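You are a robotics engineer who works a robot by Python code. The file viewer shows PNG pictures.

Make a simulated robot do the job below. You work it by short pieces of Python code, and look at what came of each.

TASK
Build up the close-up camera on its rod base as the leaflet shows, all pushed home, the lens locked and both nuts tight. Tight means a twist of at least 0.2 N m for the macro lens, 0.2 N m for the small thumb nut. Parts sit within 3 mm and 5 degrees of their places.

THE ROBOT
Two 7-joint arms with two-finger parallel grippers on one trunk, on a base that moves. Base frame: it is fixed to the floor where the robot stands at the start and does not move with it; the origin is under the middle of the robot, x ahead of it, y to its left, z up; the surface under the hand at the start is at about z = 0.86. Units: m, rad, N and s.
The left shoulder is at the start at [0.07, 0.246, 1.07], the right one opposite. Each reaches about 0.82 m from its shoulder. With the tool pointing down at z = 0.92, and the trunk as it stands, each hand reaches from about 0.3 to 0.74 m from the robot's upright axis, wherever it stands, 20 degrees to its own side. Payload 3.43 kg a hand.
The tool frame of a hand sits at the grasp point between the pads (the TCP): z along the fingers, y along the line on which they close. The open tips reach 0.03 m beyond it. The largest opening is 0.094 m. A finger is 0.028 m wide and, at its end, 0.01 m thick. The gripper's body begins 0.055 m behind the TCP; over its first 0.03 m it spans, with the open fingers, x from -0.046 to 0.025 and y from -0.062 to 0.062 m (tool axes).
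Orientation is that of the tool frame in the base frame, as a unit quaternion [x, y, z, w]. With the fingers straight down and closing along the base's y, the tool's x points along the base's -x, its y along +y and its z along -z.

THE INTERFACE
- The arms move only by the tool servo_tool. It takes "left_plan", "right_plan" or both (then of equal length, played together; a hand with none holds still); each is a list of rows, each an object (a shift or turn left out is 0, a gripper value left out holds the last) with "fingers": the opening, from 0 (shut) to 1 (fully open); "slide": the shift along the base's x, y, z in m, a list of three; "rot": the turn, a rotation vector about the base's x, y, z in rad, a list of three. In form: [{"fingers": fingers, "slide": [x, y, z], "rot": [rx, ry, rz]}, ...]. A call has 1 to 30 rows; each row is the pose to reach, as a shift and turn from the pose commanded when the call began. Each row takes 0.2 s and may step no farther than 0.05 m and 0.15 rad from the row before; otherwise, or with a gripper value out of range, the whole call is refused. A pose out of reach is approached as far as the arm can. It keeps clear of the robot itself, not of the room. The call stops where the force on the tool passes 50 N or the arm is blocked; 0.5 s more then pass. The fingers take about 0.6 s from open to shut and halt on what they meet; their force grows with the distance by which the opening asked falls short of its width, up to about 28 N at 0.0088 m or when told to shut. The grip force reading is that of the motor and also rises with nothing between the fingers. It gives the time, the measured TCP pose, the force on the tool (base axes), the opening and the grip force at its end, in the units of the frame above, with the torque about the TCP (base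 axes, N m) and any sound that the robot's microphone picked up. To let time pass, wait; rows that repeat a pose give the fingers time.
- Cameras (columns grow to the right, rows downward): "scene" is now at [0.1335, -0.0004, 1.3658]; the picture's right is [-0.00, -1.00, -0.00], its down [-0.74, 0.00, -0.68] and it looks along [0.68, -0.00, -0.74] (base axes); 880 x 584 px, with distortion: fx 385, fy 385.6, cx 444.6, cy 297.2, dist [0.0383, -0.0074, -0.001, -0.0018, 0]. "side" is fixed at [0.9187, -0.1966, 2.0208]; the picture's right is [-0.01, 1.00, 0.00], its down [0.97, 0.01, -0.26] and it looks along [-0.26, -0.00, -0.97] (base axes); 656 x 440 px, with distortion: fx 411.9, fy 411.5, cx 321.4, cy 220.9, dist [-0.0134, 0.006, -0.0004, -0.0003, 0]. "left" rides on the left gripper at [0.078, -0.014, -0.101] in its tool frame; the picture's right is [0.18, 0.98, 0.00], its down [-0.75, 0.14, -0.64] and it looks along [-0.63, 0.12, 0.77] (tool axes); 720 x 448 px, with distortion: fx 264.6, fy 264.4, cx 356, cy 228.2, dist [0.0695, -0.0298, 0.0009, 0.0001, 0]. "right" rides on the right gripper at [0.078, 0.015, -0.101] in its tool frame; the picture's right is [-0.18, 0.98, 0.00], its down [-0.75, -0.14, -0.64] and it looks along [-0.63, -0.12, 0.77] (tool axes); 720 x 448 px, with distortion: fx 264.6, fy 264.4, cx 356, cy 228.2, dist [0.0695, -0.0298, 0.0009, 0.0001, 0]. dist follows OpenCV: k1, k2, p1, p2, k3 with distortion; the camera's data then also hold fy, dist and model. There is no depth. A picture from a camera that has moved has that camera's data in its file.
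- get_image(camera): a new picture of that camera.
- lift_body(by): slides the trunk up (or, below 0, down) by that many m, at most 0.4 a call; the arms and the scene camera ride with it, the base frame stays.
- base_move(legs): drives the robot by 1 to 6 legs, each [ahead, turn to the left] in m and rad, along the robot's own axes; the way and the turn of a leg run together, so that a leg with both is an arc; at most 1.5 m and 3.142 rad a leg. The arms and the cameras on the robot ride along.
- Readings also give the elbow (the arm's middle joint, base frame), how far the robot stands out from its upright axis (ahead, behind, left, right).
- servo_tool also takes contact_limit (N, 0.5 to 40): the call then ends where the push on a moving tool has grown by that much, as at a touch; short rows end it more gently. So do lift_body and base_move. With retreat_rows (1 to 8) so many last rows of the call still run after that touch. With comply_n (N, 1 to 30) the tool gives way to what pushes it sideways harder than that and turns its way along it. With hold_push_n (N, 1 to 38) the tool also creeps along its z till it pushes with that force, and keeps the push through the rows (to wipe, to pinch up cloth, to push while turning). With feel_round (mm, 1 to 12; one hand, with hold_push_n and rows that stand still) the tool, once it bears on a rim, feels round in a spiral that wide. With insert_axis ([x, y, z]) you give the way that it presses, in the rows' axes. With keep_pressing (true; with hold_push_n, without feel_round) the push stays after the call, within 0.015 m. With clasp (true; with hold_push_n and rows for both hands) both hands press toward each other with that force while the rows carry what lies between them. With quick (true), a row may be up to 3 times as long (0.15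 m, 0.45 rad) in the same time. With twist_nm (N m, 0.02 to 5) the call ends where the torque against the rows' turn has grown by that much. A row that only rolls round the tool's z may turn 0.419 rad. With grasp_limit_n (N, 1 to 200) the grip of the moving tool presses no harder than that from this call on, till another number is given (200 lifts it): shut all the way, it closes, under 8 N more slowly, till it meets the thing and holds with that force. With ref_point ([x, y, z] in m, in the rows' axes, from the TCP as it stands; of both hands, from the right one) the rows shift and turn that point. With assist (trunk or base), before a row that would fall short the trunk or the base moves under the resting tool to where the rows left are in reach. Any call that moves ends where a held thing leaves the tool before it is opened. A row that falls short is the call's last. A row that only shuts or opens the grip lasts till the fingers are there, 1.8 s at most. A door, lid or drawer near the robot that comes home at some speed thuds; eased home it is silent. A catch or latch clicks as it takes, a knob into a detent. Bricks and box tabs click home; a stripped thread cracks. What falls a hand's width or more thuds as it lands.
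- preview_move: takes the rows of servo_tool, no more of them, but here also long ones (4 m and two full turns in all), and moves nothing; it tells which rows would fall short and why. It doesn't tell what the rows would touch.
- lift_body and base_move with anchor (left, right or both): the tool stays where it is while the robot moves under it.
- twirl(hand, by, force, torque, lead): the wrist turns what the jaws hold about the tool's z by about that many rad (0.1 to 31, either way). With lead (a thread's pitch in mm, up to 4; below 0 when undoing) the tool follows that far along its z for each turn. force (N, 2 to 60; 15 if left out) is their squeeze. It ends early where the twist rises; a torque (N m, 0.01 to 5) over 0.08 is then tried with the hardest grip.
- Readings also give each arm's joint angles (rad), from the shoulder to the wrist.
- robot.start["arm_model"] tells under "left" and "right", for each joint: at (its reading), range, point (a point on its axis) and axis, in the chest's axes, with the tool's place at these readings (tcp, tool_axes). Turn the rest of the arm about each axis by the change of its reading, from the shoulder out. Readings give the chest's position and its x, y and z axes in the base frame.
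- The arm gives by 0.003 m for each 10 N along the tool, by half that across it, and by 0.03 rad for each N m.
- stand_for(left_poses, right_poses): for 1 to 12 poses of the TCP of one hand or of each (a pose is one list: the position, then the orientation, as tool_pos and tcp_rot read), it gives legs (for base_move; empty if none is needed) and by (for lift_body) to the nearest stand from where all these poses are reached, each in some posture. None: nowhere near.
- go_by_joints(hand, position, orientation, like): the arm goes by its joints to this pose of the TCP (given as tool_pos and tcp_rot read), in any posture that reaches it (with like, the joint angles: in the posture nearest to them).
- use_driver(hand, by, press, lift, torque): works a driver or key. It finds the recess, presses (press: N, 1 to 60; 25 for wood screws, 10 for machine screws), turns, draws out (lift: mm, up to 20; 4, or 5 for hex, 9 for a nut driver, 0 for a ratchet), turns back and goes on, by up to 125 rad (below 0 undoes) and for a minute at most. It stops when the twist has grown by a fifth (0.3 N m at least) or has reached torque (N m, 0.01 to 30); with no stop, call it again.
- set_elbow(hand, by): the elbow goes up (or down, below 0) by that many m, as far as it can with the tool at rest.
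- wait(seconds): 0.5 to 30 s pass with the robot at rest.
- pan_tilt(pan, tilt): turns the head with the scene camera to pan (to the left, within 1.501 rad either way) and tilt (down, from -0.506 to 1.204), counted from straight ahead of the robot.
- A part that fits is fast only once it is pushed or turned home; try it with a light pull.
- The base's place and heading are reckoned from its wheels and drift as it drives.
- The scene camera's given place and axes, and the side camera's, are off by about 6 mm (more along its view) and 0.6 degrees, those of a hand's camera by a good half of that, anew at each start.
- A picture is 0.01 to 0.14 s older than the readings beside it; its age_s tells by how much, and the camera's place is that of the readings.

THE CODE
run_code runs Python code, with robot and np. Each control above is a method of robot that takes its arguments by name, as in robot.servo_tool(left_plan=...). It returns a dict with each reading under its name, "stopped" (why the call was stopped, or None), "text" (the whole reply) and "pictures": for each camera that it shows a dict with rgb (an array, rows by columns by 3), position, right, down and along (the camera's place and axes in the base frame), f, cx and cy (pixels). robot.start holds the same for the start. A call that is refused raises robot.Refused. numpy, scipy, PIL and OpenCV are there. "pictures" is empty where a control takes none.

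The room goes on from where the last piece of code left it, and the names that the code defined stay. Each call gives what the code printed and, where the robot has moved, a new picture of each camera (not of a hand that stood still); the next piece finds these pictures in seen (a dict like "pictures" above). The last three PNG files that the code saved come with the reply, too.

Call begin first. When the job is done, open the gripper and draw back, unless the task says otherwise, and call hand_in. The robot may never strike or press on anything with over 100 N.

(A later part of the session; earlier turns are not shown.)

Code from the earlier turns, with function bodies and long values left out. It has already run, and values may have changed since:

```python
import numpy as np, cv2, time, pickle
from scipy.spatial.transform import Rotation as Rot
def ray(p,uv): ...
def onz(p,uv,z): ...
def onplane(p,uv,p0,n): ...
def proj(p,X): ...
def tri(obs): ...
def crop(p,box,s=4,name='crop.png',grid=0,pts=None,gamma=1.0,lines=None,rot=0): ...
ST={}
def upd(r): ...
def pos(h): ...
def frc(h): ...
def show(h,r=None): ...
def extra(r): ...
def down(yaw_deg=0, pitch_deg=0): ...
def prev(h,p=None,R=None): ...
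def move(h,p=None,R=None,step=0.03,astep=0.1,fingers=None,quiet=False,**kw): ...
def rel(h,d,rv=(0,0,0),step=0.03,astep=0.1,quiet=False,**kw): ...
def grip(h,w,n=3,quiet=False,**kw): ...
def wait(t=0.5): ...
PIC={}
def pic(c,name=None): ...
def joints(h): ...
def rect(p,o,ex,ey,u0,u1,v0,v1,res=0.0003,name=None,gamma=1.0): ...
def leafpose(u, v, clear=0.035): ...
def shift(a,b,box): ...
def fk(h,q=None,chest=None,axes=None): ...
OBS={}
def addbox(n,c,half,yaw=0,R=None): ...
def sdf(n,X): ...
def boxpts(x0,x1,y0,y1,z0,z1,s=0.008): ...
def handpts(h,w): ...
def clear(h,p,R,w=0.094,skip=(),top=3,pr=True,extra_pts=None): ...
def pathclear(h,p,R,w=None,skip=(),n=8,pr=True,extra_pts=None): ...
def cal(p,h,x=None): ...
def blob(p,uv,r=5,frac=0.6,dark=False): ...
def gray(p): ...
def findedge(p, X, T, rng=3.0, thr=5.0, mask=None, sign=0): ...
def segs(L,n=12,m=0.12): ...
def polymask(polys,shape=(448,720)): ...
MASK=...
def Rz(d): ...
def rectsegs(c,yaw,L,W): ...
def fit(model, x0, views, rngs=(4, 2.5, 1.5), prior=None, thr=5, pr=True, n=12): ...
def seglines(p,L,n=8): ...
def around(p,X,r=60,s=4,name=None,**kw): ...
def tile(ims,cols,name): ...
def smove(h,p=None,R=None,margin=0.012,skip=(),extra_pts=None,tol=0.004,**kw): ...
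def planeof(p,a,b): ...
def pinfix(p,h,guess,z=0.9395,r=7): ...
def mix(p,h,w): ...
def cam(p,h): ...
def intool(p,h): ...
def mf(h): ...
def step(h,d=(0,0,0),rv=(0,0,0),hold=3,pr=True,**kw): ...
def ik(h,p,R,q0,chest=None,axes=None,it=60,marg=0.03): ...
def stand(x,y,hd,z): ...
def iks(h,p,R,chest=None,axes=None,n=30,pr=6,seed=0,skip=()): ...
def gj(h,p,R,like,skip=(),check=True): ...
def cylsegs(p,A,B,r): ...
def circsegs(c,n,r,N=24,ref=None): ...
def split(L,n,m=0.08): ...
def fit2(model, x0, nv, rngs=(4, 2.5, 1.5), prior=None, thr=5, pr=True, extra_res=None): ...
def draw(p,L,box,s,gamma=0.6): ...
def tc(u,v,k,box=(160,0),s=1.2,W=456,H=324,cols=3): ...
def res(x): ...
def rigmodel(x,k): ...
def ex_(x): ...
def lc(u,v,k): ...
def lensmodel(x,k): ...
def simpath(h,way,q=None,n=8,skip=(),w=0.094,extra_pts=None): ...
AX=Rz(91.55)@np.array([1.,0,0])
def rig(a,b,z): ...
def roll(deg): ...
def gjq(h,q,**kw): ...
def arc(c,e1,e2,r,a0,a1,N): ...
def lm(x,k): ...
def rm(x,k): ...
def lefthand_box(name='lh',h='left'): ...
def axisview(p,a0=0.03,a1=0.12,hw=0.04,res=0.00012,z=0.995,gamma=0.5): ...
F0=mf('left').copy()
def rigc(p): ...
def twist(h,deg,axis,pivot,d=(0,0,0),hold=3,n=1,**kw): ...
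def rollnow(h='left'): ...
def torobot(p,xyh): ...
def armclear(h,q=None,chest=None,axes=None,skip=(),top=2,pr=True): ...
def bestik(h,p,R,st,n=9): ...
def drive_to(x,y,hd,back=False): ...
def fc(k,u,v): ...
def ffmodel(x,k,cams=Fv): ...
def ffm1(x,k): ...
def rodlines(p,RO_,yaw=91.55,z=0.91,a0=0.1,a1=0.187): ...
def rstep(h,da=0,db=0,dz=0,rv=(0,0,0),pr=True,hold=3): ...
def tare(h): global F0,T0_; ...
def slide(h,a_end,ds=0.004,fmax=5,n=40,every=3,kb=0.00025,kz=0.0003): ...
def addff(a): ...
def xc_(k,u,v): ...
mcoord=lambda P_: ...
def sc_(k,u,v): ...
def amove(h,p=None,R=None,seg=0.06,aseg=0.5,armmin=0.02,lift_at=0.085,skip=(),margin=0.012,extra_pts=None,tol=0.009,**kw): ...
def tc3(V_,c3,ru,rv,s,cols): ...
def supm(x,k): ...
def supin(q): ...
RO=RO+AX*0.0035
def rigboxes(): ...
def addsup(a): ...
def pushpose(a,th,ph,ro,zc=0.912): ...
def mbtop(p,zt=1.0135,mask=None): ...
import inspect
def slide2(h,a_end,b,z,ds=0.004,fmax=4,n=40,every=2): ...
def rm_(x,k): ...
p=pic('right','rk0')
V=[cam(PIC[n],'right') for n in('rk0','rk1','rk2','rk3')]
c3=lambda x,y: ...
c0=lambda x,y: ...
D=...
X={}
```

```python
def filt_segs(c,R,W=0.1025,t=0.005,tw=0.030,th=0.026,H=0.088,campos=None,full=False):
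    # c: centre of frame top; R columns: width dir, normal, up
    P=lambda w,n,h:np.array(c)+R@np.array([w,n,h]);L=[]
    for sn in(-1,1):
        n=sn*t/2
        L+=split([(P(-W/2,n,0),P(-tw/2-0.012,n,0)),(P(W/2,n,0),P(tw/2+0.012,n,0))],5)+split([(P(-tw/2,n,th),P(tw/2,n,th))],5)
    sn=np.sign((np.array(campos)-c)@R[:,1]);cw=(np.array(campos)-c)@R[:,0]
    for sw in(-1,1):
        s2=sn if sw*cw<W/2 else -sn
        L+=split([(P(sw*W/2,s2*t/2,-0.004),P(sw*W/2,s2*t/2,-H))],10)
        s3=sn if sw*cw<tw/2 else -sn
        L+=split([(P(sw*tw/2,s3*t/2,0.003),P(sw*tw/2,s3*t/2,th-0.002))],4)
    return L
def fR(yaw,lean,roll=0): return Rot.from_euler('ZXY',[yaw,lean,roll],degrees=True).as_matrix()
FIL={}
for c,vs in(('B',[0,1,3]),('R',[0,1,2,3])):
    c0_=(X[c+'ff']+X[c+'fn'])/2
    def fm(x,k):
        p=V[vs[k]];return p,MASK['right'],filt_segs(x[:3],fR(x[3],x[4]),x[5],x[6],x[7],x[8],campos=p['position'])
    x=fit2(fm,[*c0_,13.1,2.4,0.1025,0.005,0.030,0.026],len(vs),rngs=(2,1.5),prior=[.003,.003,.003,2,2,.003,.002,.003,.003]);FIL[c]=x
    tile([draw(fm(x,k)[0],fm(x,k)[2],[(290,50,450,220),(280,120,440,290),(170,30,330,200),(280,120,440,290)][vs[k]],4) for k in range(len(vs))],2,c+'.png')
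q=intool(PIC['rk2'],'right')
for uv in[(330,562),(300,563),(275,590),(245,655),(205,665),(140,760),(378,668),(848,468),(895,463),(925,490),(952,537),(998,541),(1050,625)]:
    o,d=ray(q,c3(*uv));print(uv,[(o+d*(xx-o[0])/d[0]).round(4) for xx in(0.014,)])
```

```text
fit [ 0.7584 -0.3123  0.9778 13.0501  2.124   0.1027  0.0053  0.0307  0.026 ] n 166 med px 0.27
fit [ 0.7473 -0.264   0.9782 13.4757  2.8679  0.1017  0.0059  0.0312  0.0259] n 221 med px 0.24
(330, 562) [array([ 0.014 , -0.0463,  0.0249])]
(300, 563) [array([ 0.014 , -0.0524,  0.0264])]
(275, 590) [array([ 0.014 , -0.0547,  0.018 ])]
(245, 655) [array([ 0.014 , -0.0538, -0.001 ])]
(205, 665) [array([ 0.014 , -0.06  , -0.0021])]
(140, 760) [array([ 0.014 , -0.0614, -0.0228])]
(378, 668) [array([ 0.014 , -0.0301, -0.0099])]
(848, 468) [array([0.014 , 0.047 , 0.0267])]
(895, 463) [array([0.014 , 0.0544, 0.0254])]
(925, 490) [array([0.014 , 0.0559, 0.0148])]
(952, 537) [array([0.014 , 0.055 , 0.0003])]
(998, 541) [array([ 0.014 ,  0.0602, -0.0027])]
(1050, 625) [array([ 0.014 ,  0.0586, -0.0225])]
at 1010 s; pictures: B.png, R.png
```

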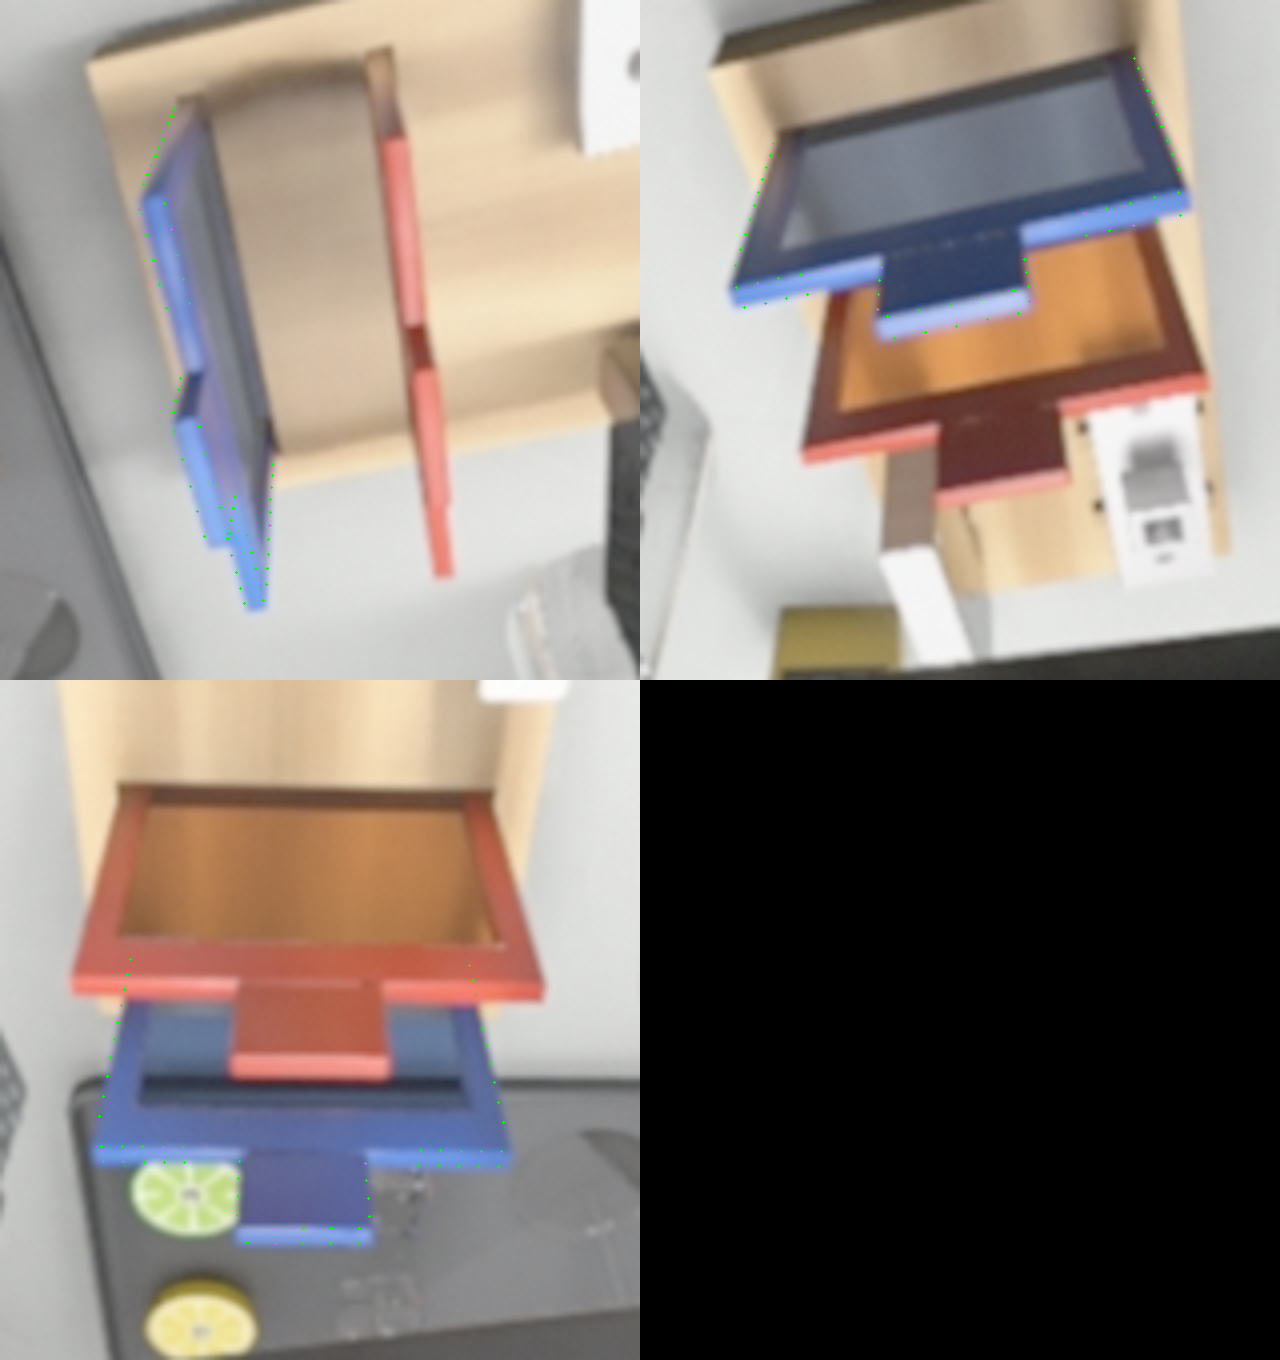

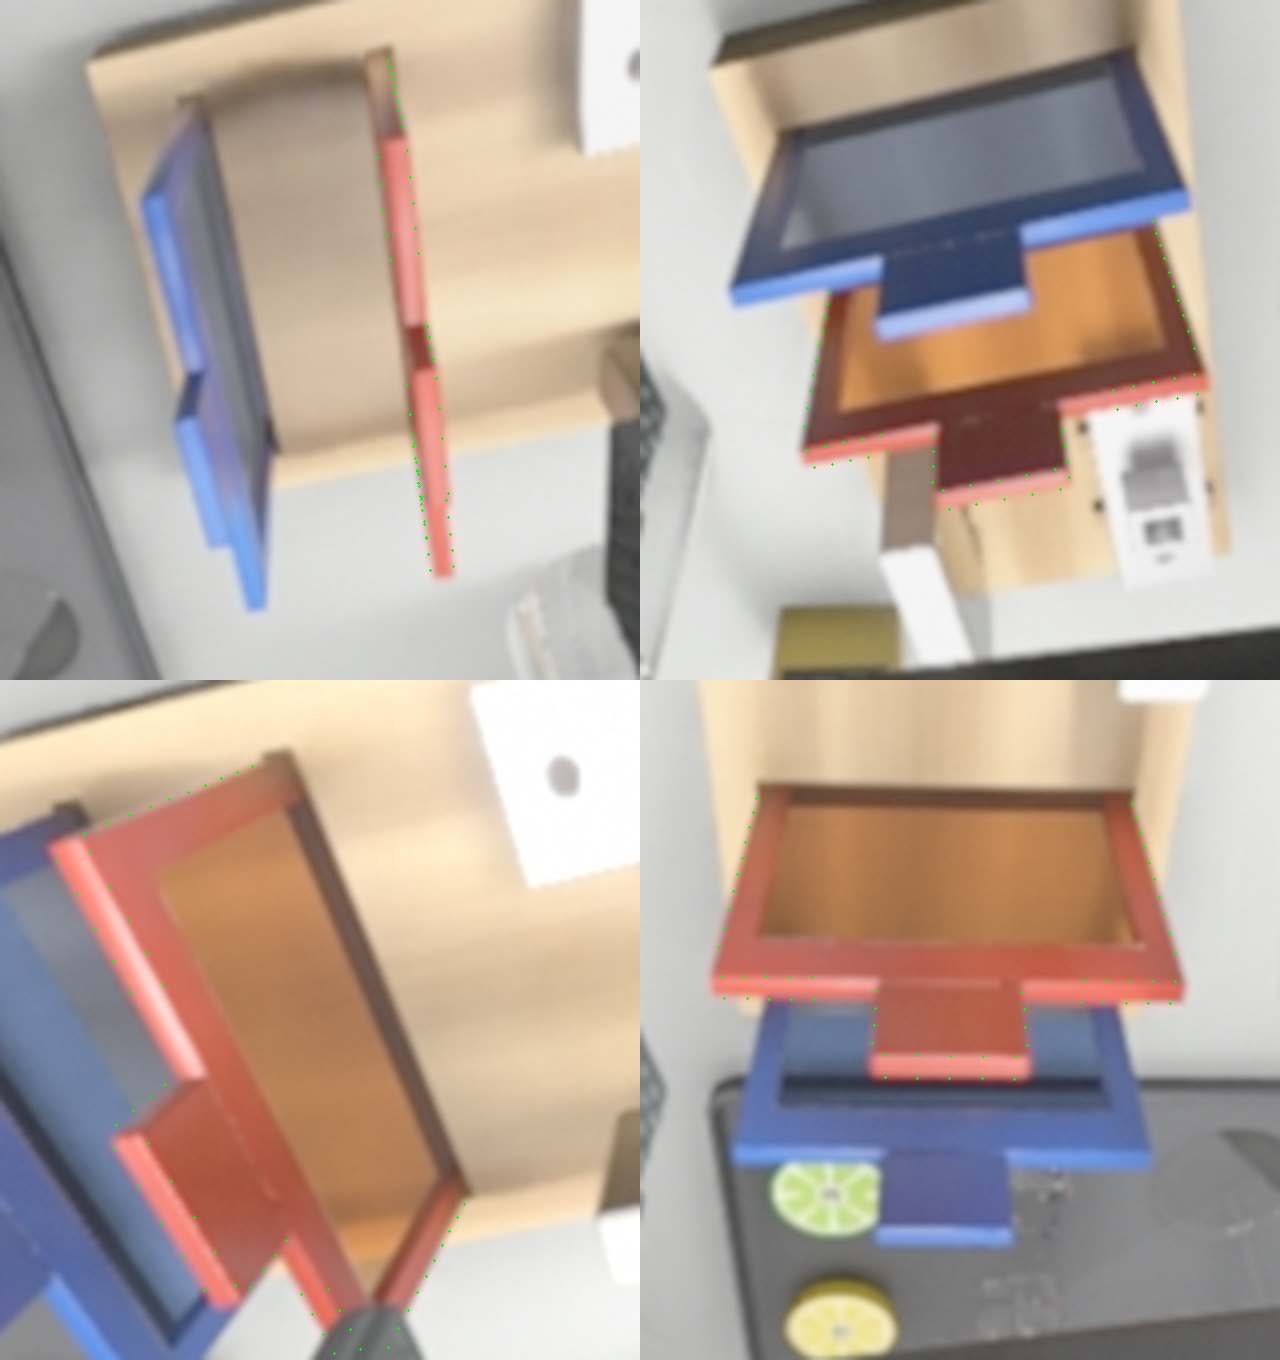

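```python
OBS.pop('rack');addbox('rack',[0.737,-0.222,0.873],[0.066,0.12,0.014],13.2)
nF=Rz(13.2)[:,1]
for c in'BR': addbox('fil'+c,[*FIL[c][:2],0.94],[0.052,0.006,0.064],13.2)
addbox('monitor',[0.765,-0.155,0.93],[0.012,0.05,0.05],13.2);addbox('tplate',[0.695,-0.17,0.90],[0.02,0.055,0.02],13.2)
PB=np.array([*FIL['B'][:2],1.0155])+0.0038*nF
amove('right',[*PB[:2],1.075],down(13.2))
grip('right',0.032,n=4)
move('right',[*PB[:2],1.045],down(13.2),step=0.012,tol=0.009)
tare('right')
p=cam(pic('right','fb0'),'right');x=FIL['B']
draw(p,filt_segs(x[:3],fR(x[3],x[4]),campos=p['position']),(260,20,460,260),4).save('a.png')
```

```text
>> right joints allow a turn about the tool's z of: [2.967, -4.014]
right pos [ 0.7579 -0.3091  1.0749] x [-0.975 -0.221 -0.002] z [ 0.002 -0.002 -1.   ] F [-0.6, 0.7, 0.5] T [0.02, -0.04, 0.01] open 0.0321 grip 0.0 stop None
  >> right joints allow a turn about the tool's z of: [2.967, -4.014]
right pos [ 0.757  -0.3085  1.0464] x [-0.973 -0.23   0.002] z [-0.002 -0.002 -1.   ] F [-0.4, 0.2, -0.2] T [0.02, 0.01, 0.01] open 0.0321 grip 0.1 stop None
tare [-0.21 -0.2   0.19] [ 0.007 -0.03   0.007]
at 1020 s; pictures: scene, right, side, a.png
```

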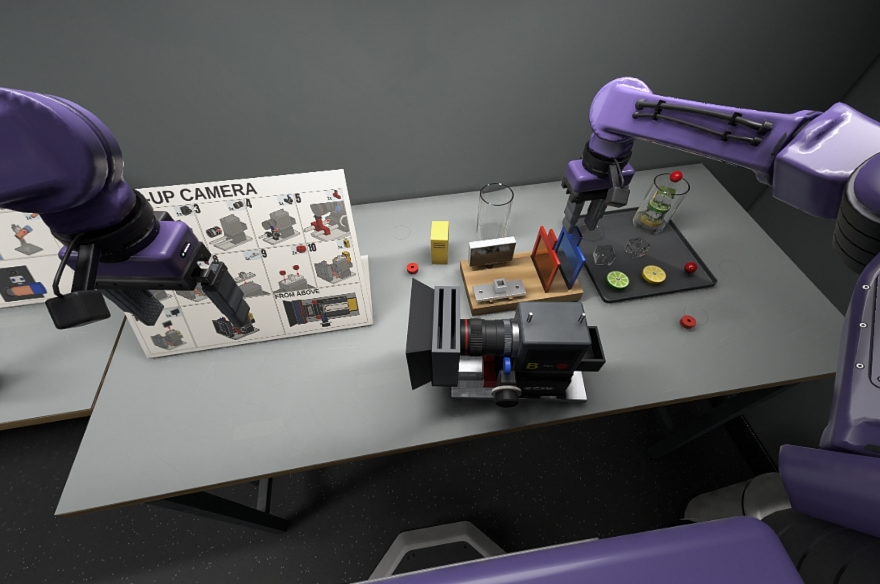

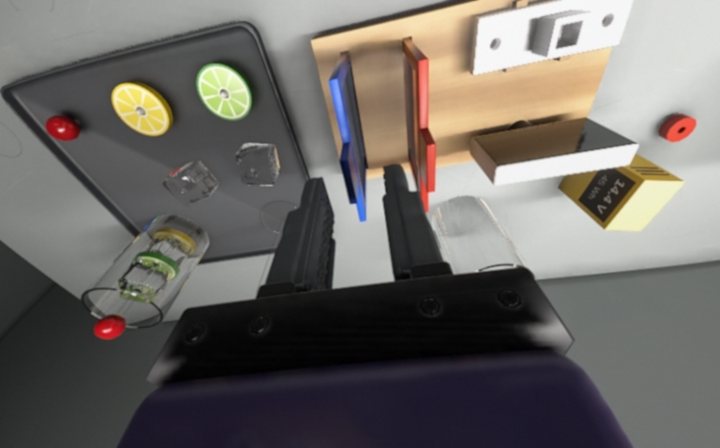

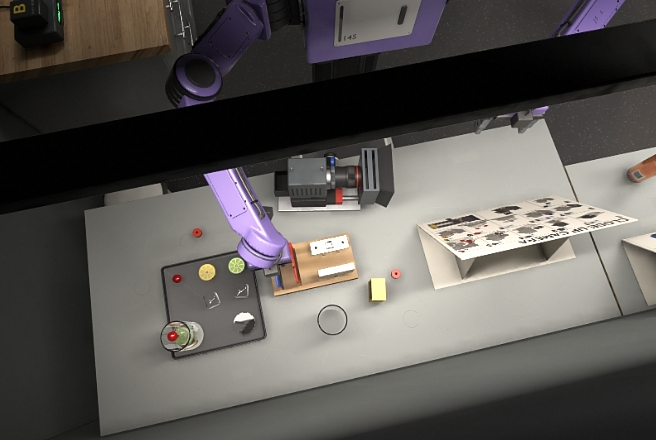

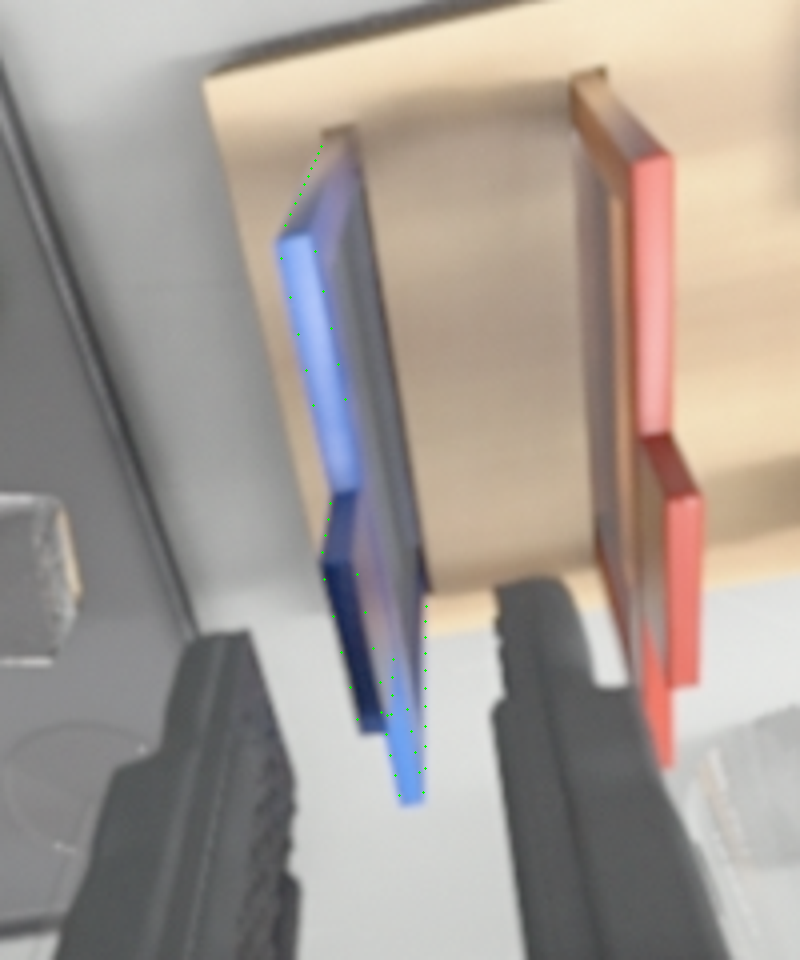

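```python
move('right',PB,down(13.2),step=0.01,tol=0.009,contact_limit=3)
r=upd(robot.servo_tool(right_plan=[{'fingers':float(w/0.094)} for w in(0.026,0.021,0.017,0.014,0.011,0.009,0.007,0.005,0.003,0,0,0,0)]));extra(r);wait(0.6);show('right');print(mf('right')-F0,np.array(ST['right_ft_torque'])-T0_)
PBpick=pos('right').copy()
for i in range(6):
    r=step('right',[0,0,0.003],hold=2)
    if np.linalg.norm(mf('right')-F0)>4: break
else: rel('right',[0,0,0.04],step=0.012)
p=pic('right','fb1');crop(p,(260,20,460,260),4,'a.png',gamma=0.8)
```

```text
>> right joints allow a turn about the tool's z of: [2.967, -3.84]
right pos [ 0.7576 -0.3083  1.0141] x [-0.973 -0.23   0.002] z [-0.002 -0.002 -1.   ] F [1.1, 0.7, 0.2] T [0.01, -0.03, 0.01] open 0.0321 grip 0.0 stop None
  >> right joints allow a turn about the tool's z of: [2.967, -3.84]
right pos [ 0.7574 -0.3081  1.0143] x [-0.973 -0.23   0.002] z [-0.002 -0.002 -1.   ] F [0.6, -0.3, 0.3] T [0.03, 0.0, 0.0] open 0.0043 grip 27.9 stop None
[0.93 0.36 0.87] [ 0.0233  0.03   -0.0067]
[ 0.757  -0.3087  1.0172] F [-0.1 -0.4 -0.6] T [-0.01, -0.01, 0.01] 0.0043
[ 0.7577 -0.3076  1.02  ] F [-0.1  0.  -0.5] T [-0.03, 0.0, -0.02] 0.0043
[ 0.7585 -0.3094  1.024 ] F [-0.   0.2 -0.3] T [0.01, -0.05, -0.06] 0.0043
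[ 0.7584 -0.3084  1.0266] F [-0.2 -0.2 -1.1] T [0.03, -0.04, -0.02] 0.0043
[ 0.7584 -0.309   1.0298] F [-0.3 -0.  -0.6] T [0.01, -0.02, -0.01] 0.0043
[ 0.7589 -0.3084  1.0325] F [-0.3 -0.2 -1.4] T [0.0, -0.01, 0.01] 0.0043
  >> right joints allow a turn about the tool's z of: [2.967, -4.014]
right pos [ 0.7572 -0.3076  1.0738] x [-0.973 -0.23   0.002] z [-0.002 -0.002 -1.   ] F [-0.2, 0.3, -0.6] T [-0.02, 0.01, 0.0] open 0.0043 grip 28.1 stop None
at 1031 s; pictures: scene, right, side, a.png
```

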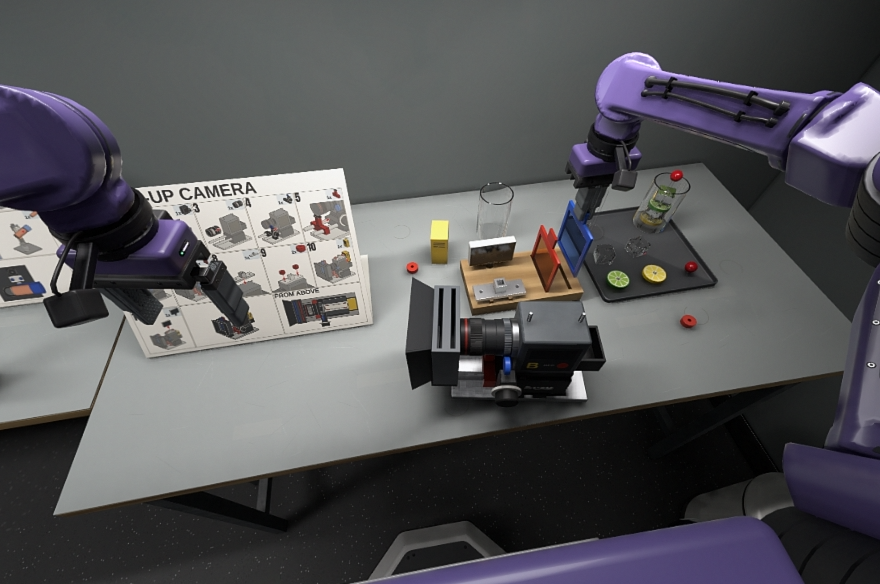

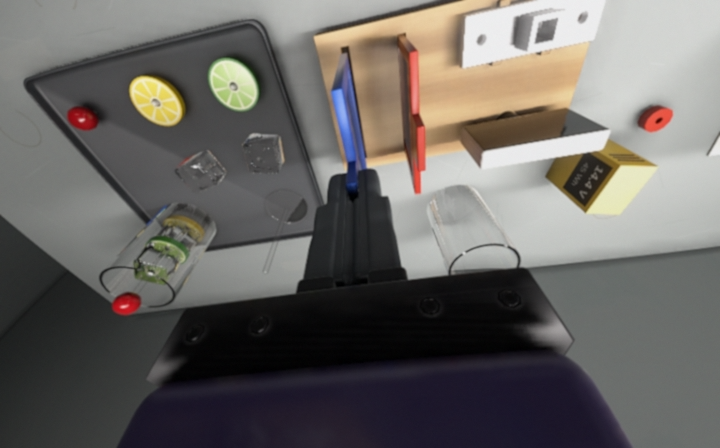

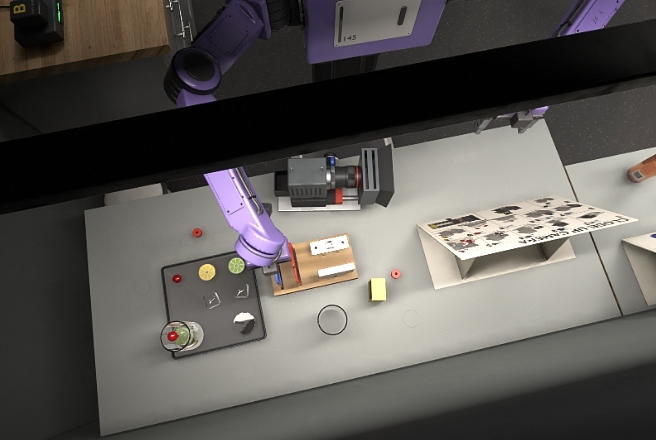

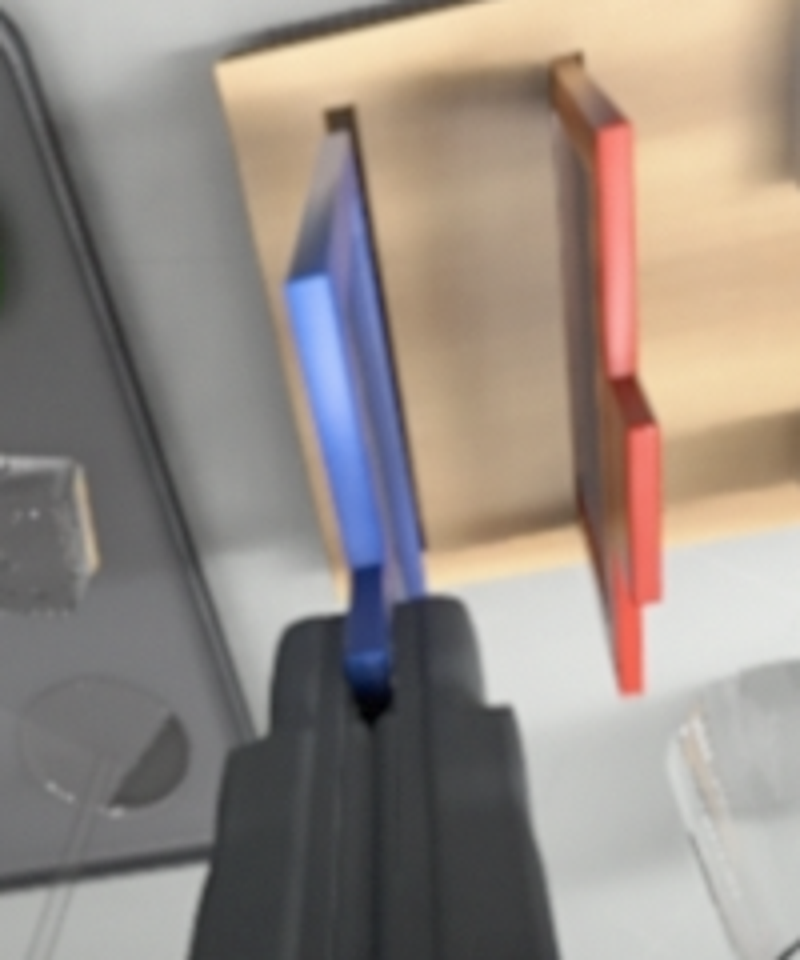

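```python
OBS.pop('filB')
FP=boxpts(-0.052,0.052,-0.003,0.003,0.036,0.143)
amove('right',[0.757,-0.308,1.19],down(13.2),extra_pts=FP,margin=0.01,step=0.02)
amove('right',[0.62,-0.16,1.225],down(1.55),extra_pts=FP,step=0.02)
amove('right',rig(0.1672,-0.001,1.225),down(1.55),extra_pts=FP,step=0.02)
joints('right')
PL,RL=rig(0.33,0.0,1.11),down(-88.45,40)
simpath('left',[(PL,RL)])
print(clear('left',PL,RL))
```

```text
right [2.543, 0.349, 0.96, 1.768, -0.229, -1.585, 1.66] elbow [0.3879, -0.3688, 1.473] chest [0.0866, -0.0972, 1.2536]
True [ 1.88  0.96  1.22  1.9  -0.51 -1.18 -0.74] elb [0.24 0.41 1.3 ] (0.0942, 'finger', 'matte')
clear [(0.0942, 'finger', 'matte'), (0.1023, 'body', 'brace'), (0.1044, 'finger', 'brace')]
[(0.0942, 'finger', 'matte'), (0.1023, 'body', 'brace'), (0.1044, 'finger', 'brace')]
at 1042 s; pictures: scene, right, side
```

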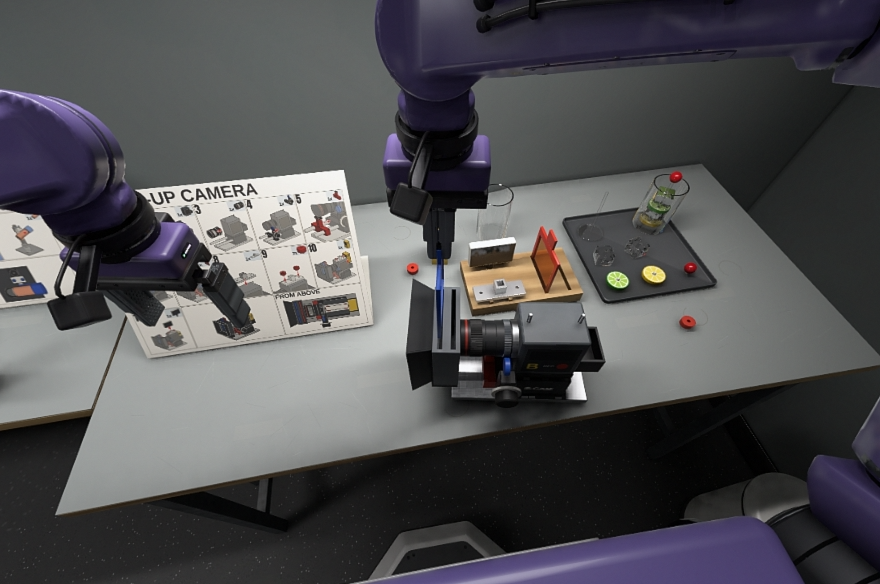

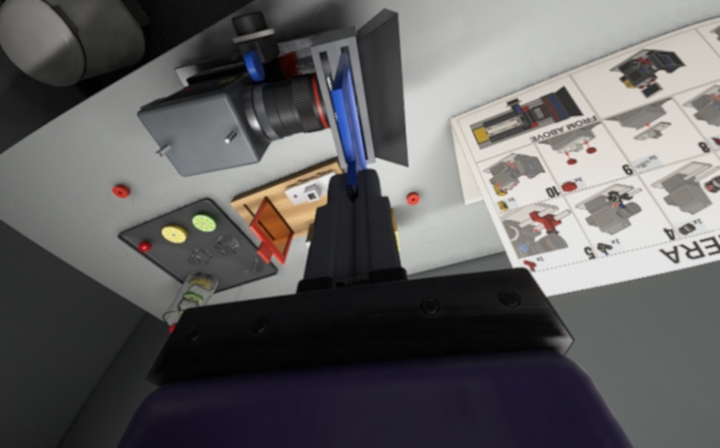

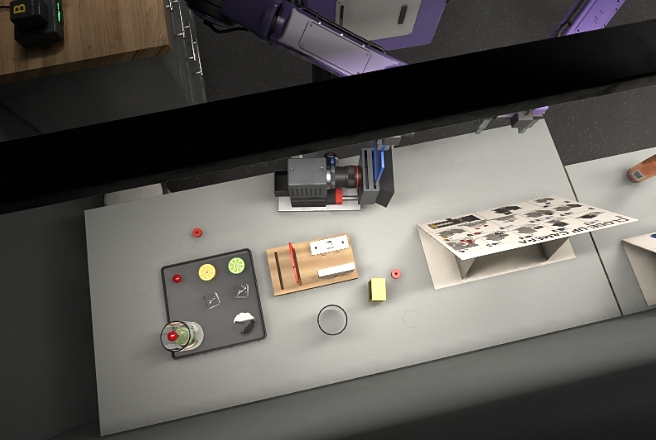

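```python
lefthand_box('rh','right') if False else None
PL,RL=rig(0.285,0.0,1.095),down(-88.45,35)
amove('left',PL,RL,margin=0.02)
move('right',rig(0.1672,-0.001,1.20),down(1.55),step=0.01,tol=0.009,contact_limit=3)
wait(0.5)
pl=pic('left','fb2l');pr_=pic('right','fb2r');ps=pic('scene','fb2s')
around(cam(pl,'left'),rig(0.167,0,1.09),(100,90),5,'a.png',gamma=0.6,grid=20)
crop(pr_,(290,0,410,200),6,'b.png',gamma=0.6,grid=20)
around(ps,rig(0.167,0,1.08),(35,55),9,'c.png',gamma=0.6);print(rigc(pos('right')))
```

```text
>> right joints allow a turn about the tool's z of: [2.094, -5.76]
right pos [ 0.5225 -0.0628  1.2001] x [-1.    -0.03  -0.006] z [ 0.006 -0.004 -1.   ] F [1.0, -0.2, -0.6] T [0.02, 0.01, 0.0] open 0.0043 grip 27.5 stop None
[ 0.1675 -0.0022  1.2004]
at 1050 s; pictures: scene, right, left, side, a.png, b.png, c.png
```

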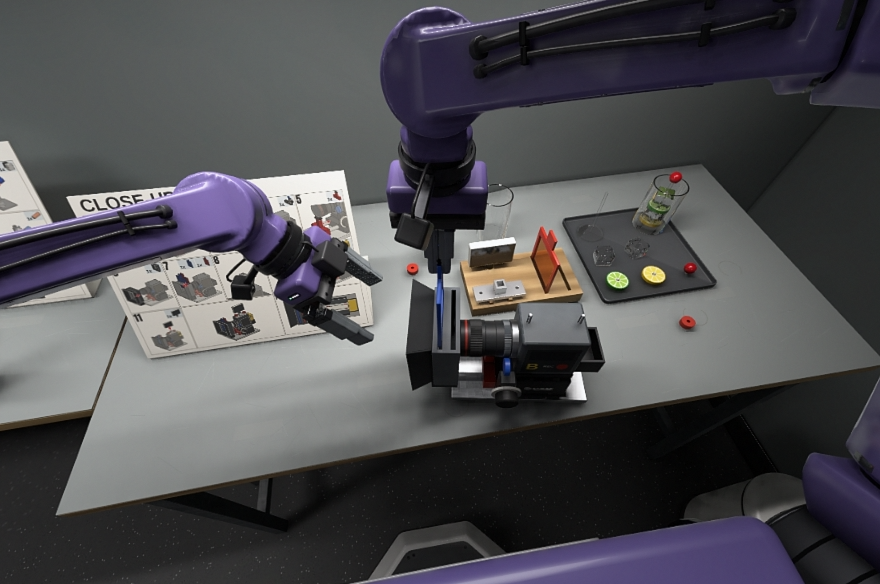

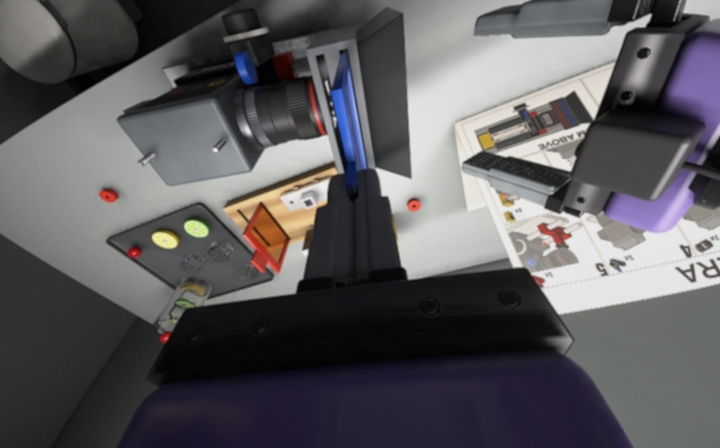

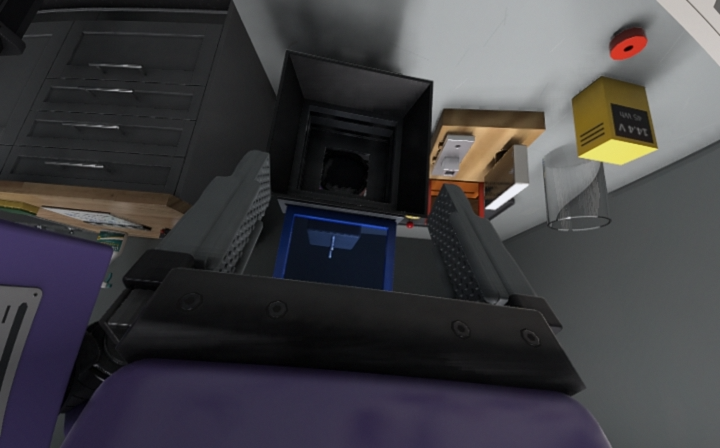

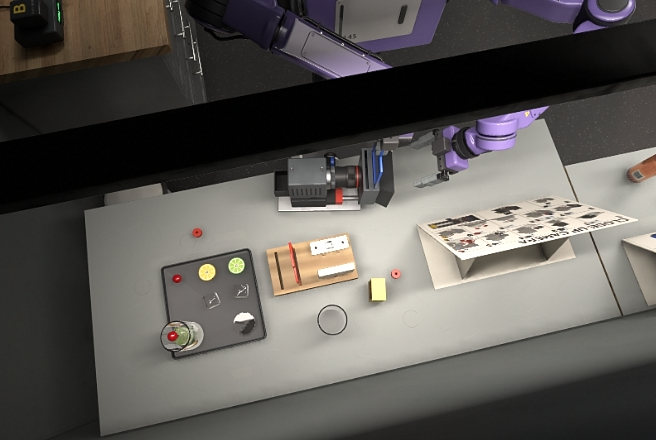

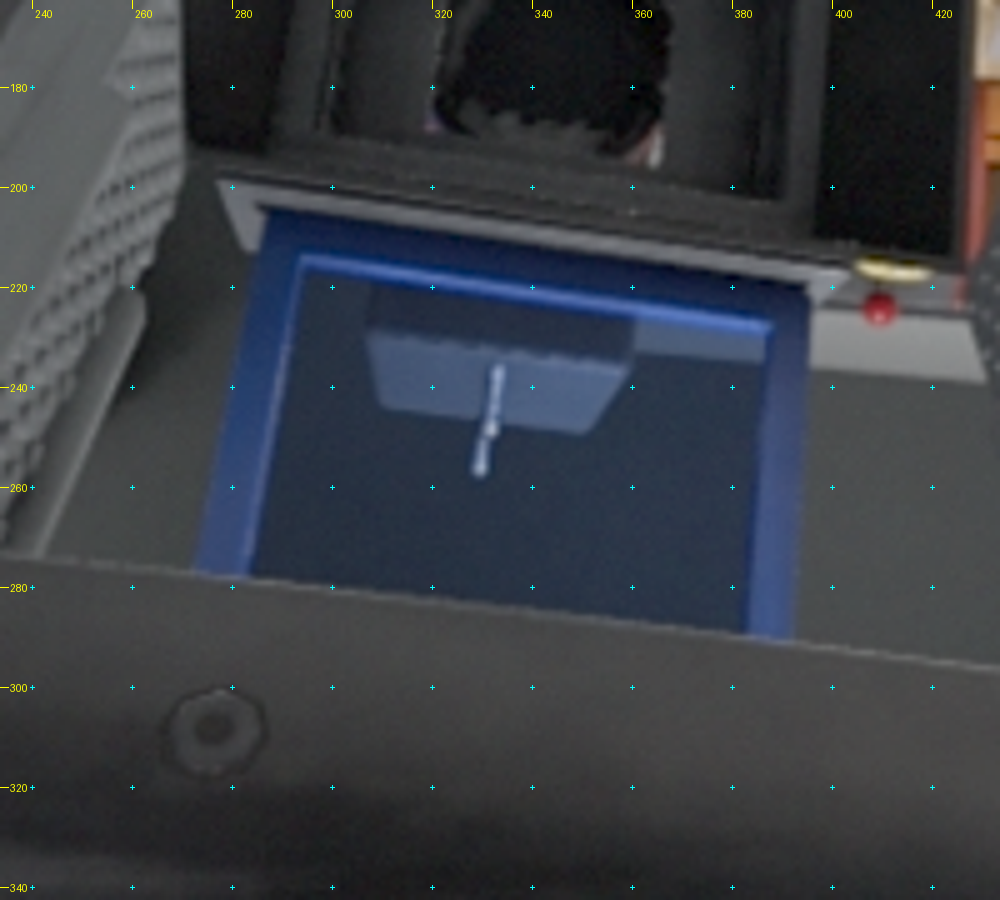

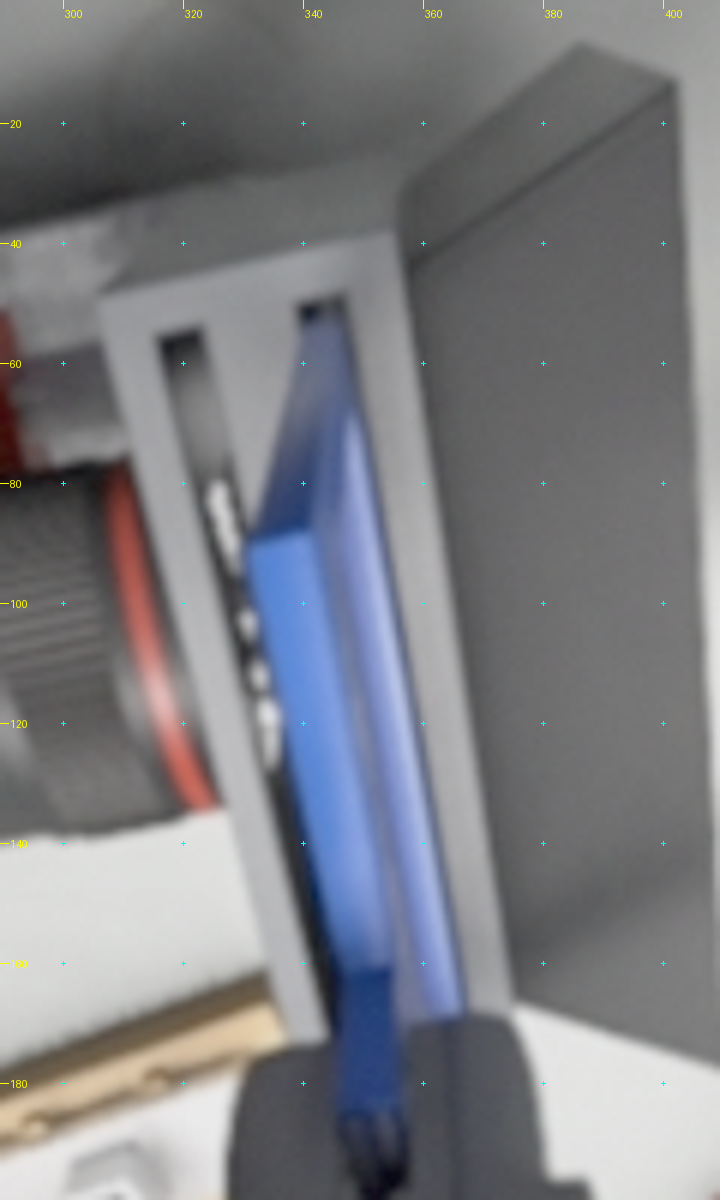

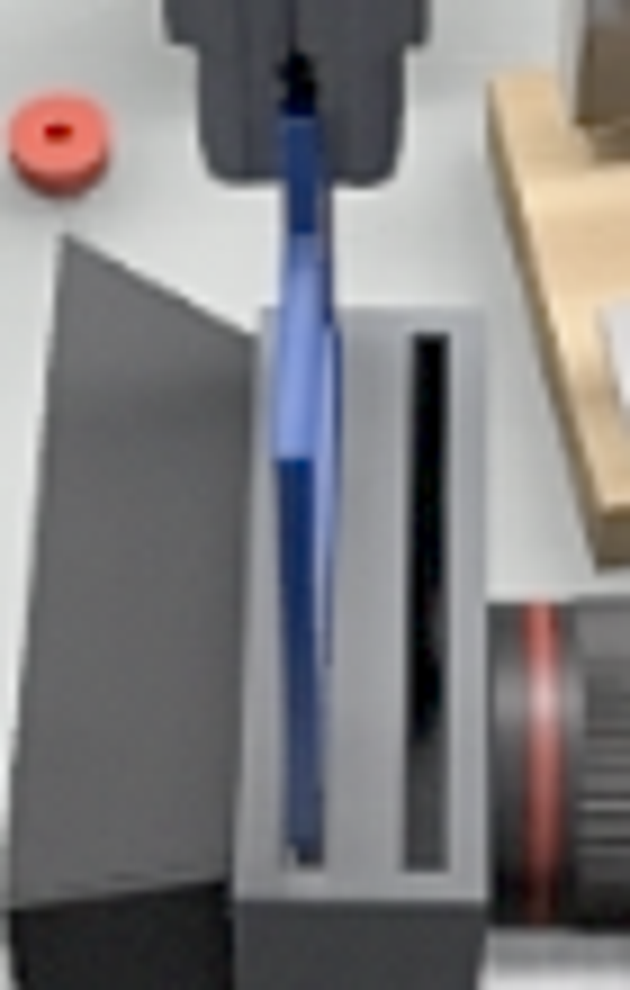

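```python
cl=cam(pl,'left');u,v=proj(cl,rig(0.167,0,1.09));bx=(int(u)-100,int(v)-90)
L5=lambda x,y:(bx[0]+x/5-0.5,bx[1]+y/5-0.5)
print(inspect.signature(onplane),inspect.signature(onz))
def ona(p,uv,a):
    o,d=ray(p,uv);t=(a-(o-RO)@AX)/(d@AX);return rigc(o+t*d)
for n,uv,a in[('box near',(218,180),0.178),('box far',(850,271),0.178),('fil near bot',(267,211),0.1697),('fil far bot',(810,287),0.1697),('fil near up',(197,570),0.1697),('fil far up',(792,640),0.1697),('slot near',(255,205),0.1705)]: print(n,(ona(cl,L5(*uv),a)*1000).round(1))
cr=cam(pr_,'right');R6=lambda x,y:(290+x/6-0.5,y/6-0.5)
for n,uv,z in[('slot n',(298,305),1.0505),('slot n2',(346,296),1.0505),('fil b1',(305,322),1.055),('fil b2',(343,315),1.055),('fil t1',(248,540),1.1635),('fil t2',(312,530),1.1635),('rear slot',(156,338),1.0505),('rear slot2',(203,328),1.0505)]: print(n,(rigc(onz(cr,R6(*uv),z))*1000).round(1))
```

```text
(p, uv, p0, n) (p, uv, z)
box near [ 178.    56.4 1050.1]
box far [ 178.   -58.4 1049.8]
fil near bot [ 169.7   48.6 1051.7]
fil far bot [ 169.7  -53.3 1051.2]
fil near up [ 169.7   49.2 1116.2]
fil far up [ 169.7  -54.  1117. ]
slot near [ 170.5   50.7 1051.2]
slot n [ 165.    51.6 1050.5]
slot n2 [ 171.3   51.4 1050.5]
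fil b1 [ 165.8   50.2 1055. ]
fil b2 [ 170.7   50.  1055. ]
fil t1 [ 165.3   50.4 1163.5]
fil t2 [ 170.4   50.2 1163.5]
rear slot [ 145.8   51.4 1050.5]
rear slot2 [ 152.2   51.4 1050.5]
at 1050 s; pictures: none, as the robot has not moved
```

```python
tare('right')
rstep('right',0,0.0012,0)
for i in range(6):
    f=rstep('right',0,0,-0.001)
    if np.linalg.norm(f)>1.5: break
else:
    for i in range(6):
        f=rstep('right',0,0,-0.004)
        if np.linalg.norm(f)>1.5: break
crop(pic('right'),(290,0,410,200),6,'b.png',gamma=0.6,grid=20)
```

```text
tare [-0.06 -0.07 -0.51] [-0.007  0.01  -0.013]
[ 167.8   -1.1 1198. ] F [-0.  -0.  -0.1] T [-0.02 -0.02  0.01] 
[ 167.8   -1.1 1197.9] F [-0.2 -0.5 -0.5] T [-0.02  0.   -0.01] 
[ 168.3   -1.5 1197.9] F [-0.   0.2 -0.2] T [0.01 0.02 0.06] 
[ 167.3   -0.2 1196.4] F [-0.2 -0.1 -0.4] T [-0.03 -0.01  0.02] 
[ 168.2   -0.9 1196.8] F [ 0.3 -0.  -0.1] T [-0.   -0.03  0.02] 
[ 167.6   -1.1 1194.6] F [ 0.3  0.1 -0.2] T [0.02 0.   0.05] 
[ 168.8   -0.3 1192.5] F [-0.   0.4 -0.1] T [ 0.03 -0.01 -0.01] 
[ 167.9   -0.  1188.8] F [-0.2  0.  -0.2] T [0.03 0.   0.02] 
[ 167.9   -0.5 1185.7] F [ 0.3  0.  -0.1] T [ 0.01 -0.01  0.  ] 
[ 168.1    0.2 1182.5] F [ 0.3 -0.1 -0.3] T [-0.03  0.02  0.02] 
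[ 168.4   -1.4 1177.9] F [ 0.3  0.2 -0.2] T [ 0.02 -0.02  0.  ] 
[ 168.6   -0.7 1173.1] F [-0.   0.4 -0.3] T [ 0.04 -0.01  0.01] 
[ 167.9   -0.1 1169.9] F [0.1 0.  0.2] T [ 0.02  0.04 -0.01]
at 1064 s; pictures: scene, right, side, b.png
```

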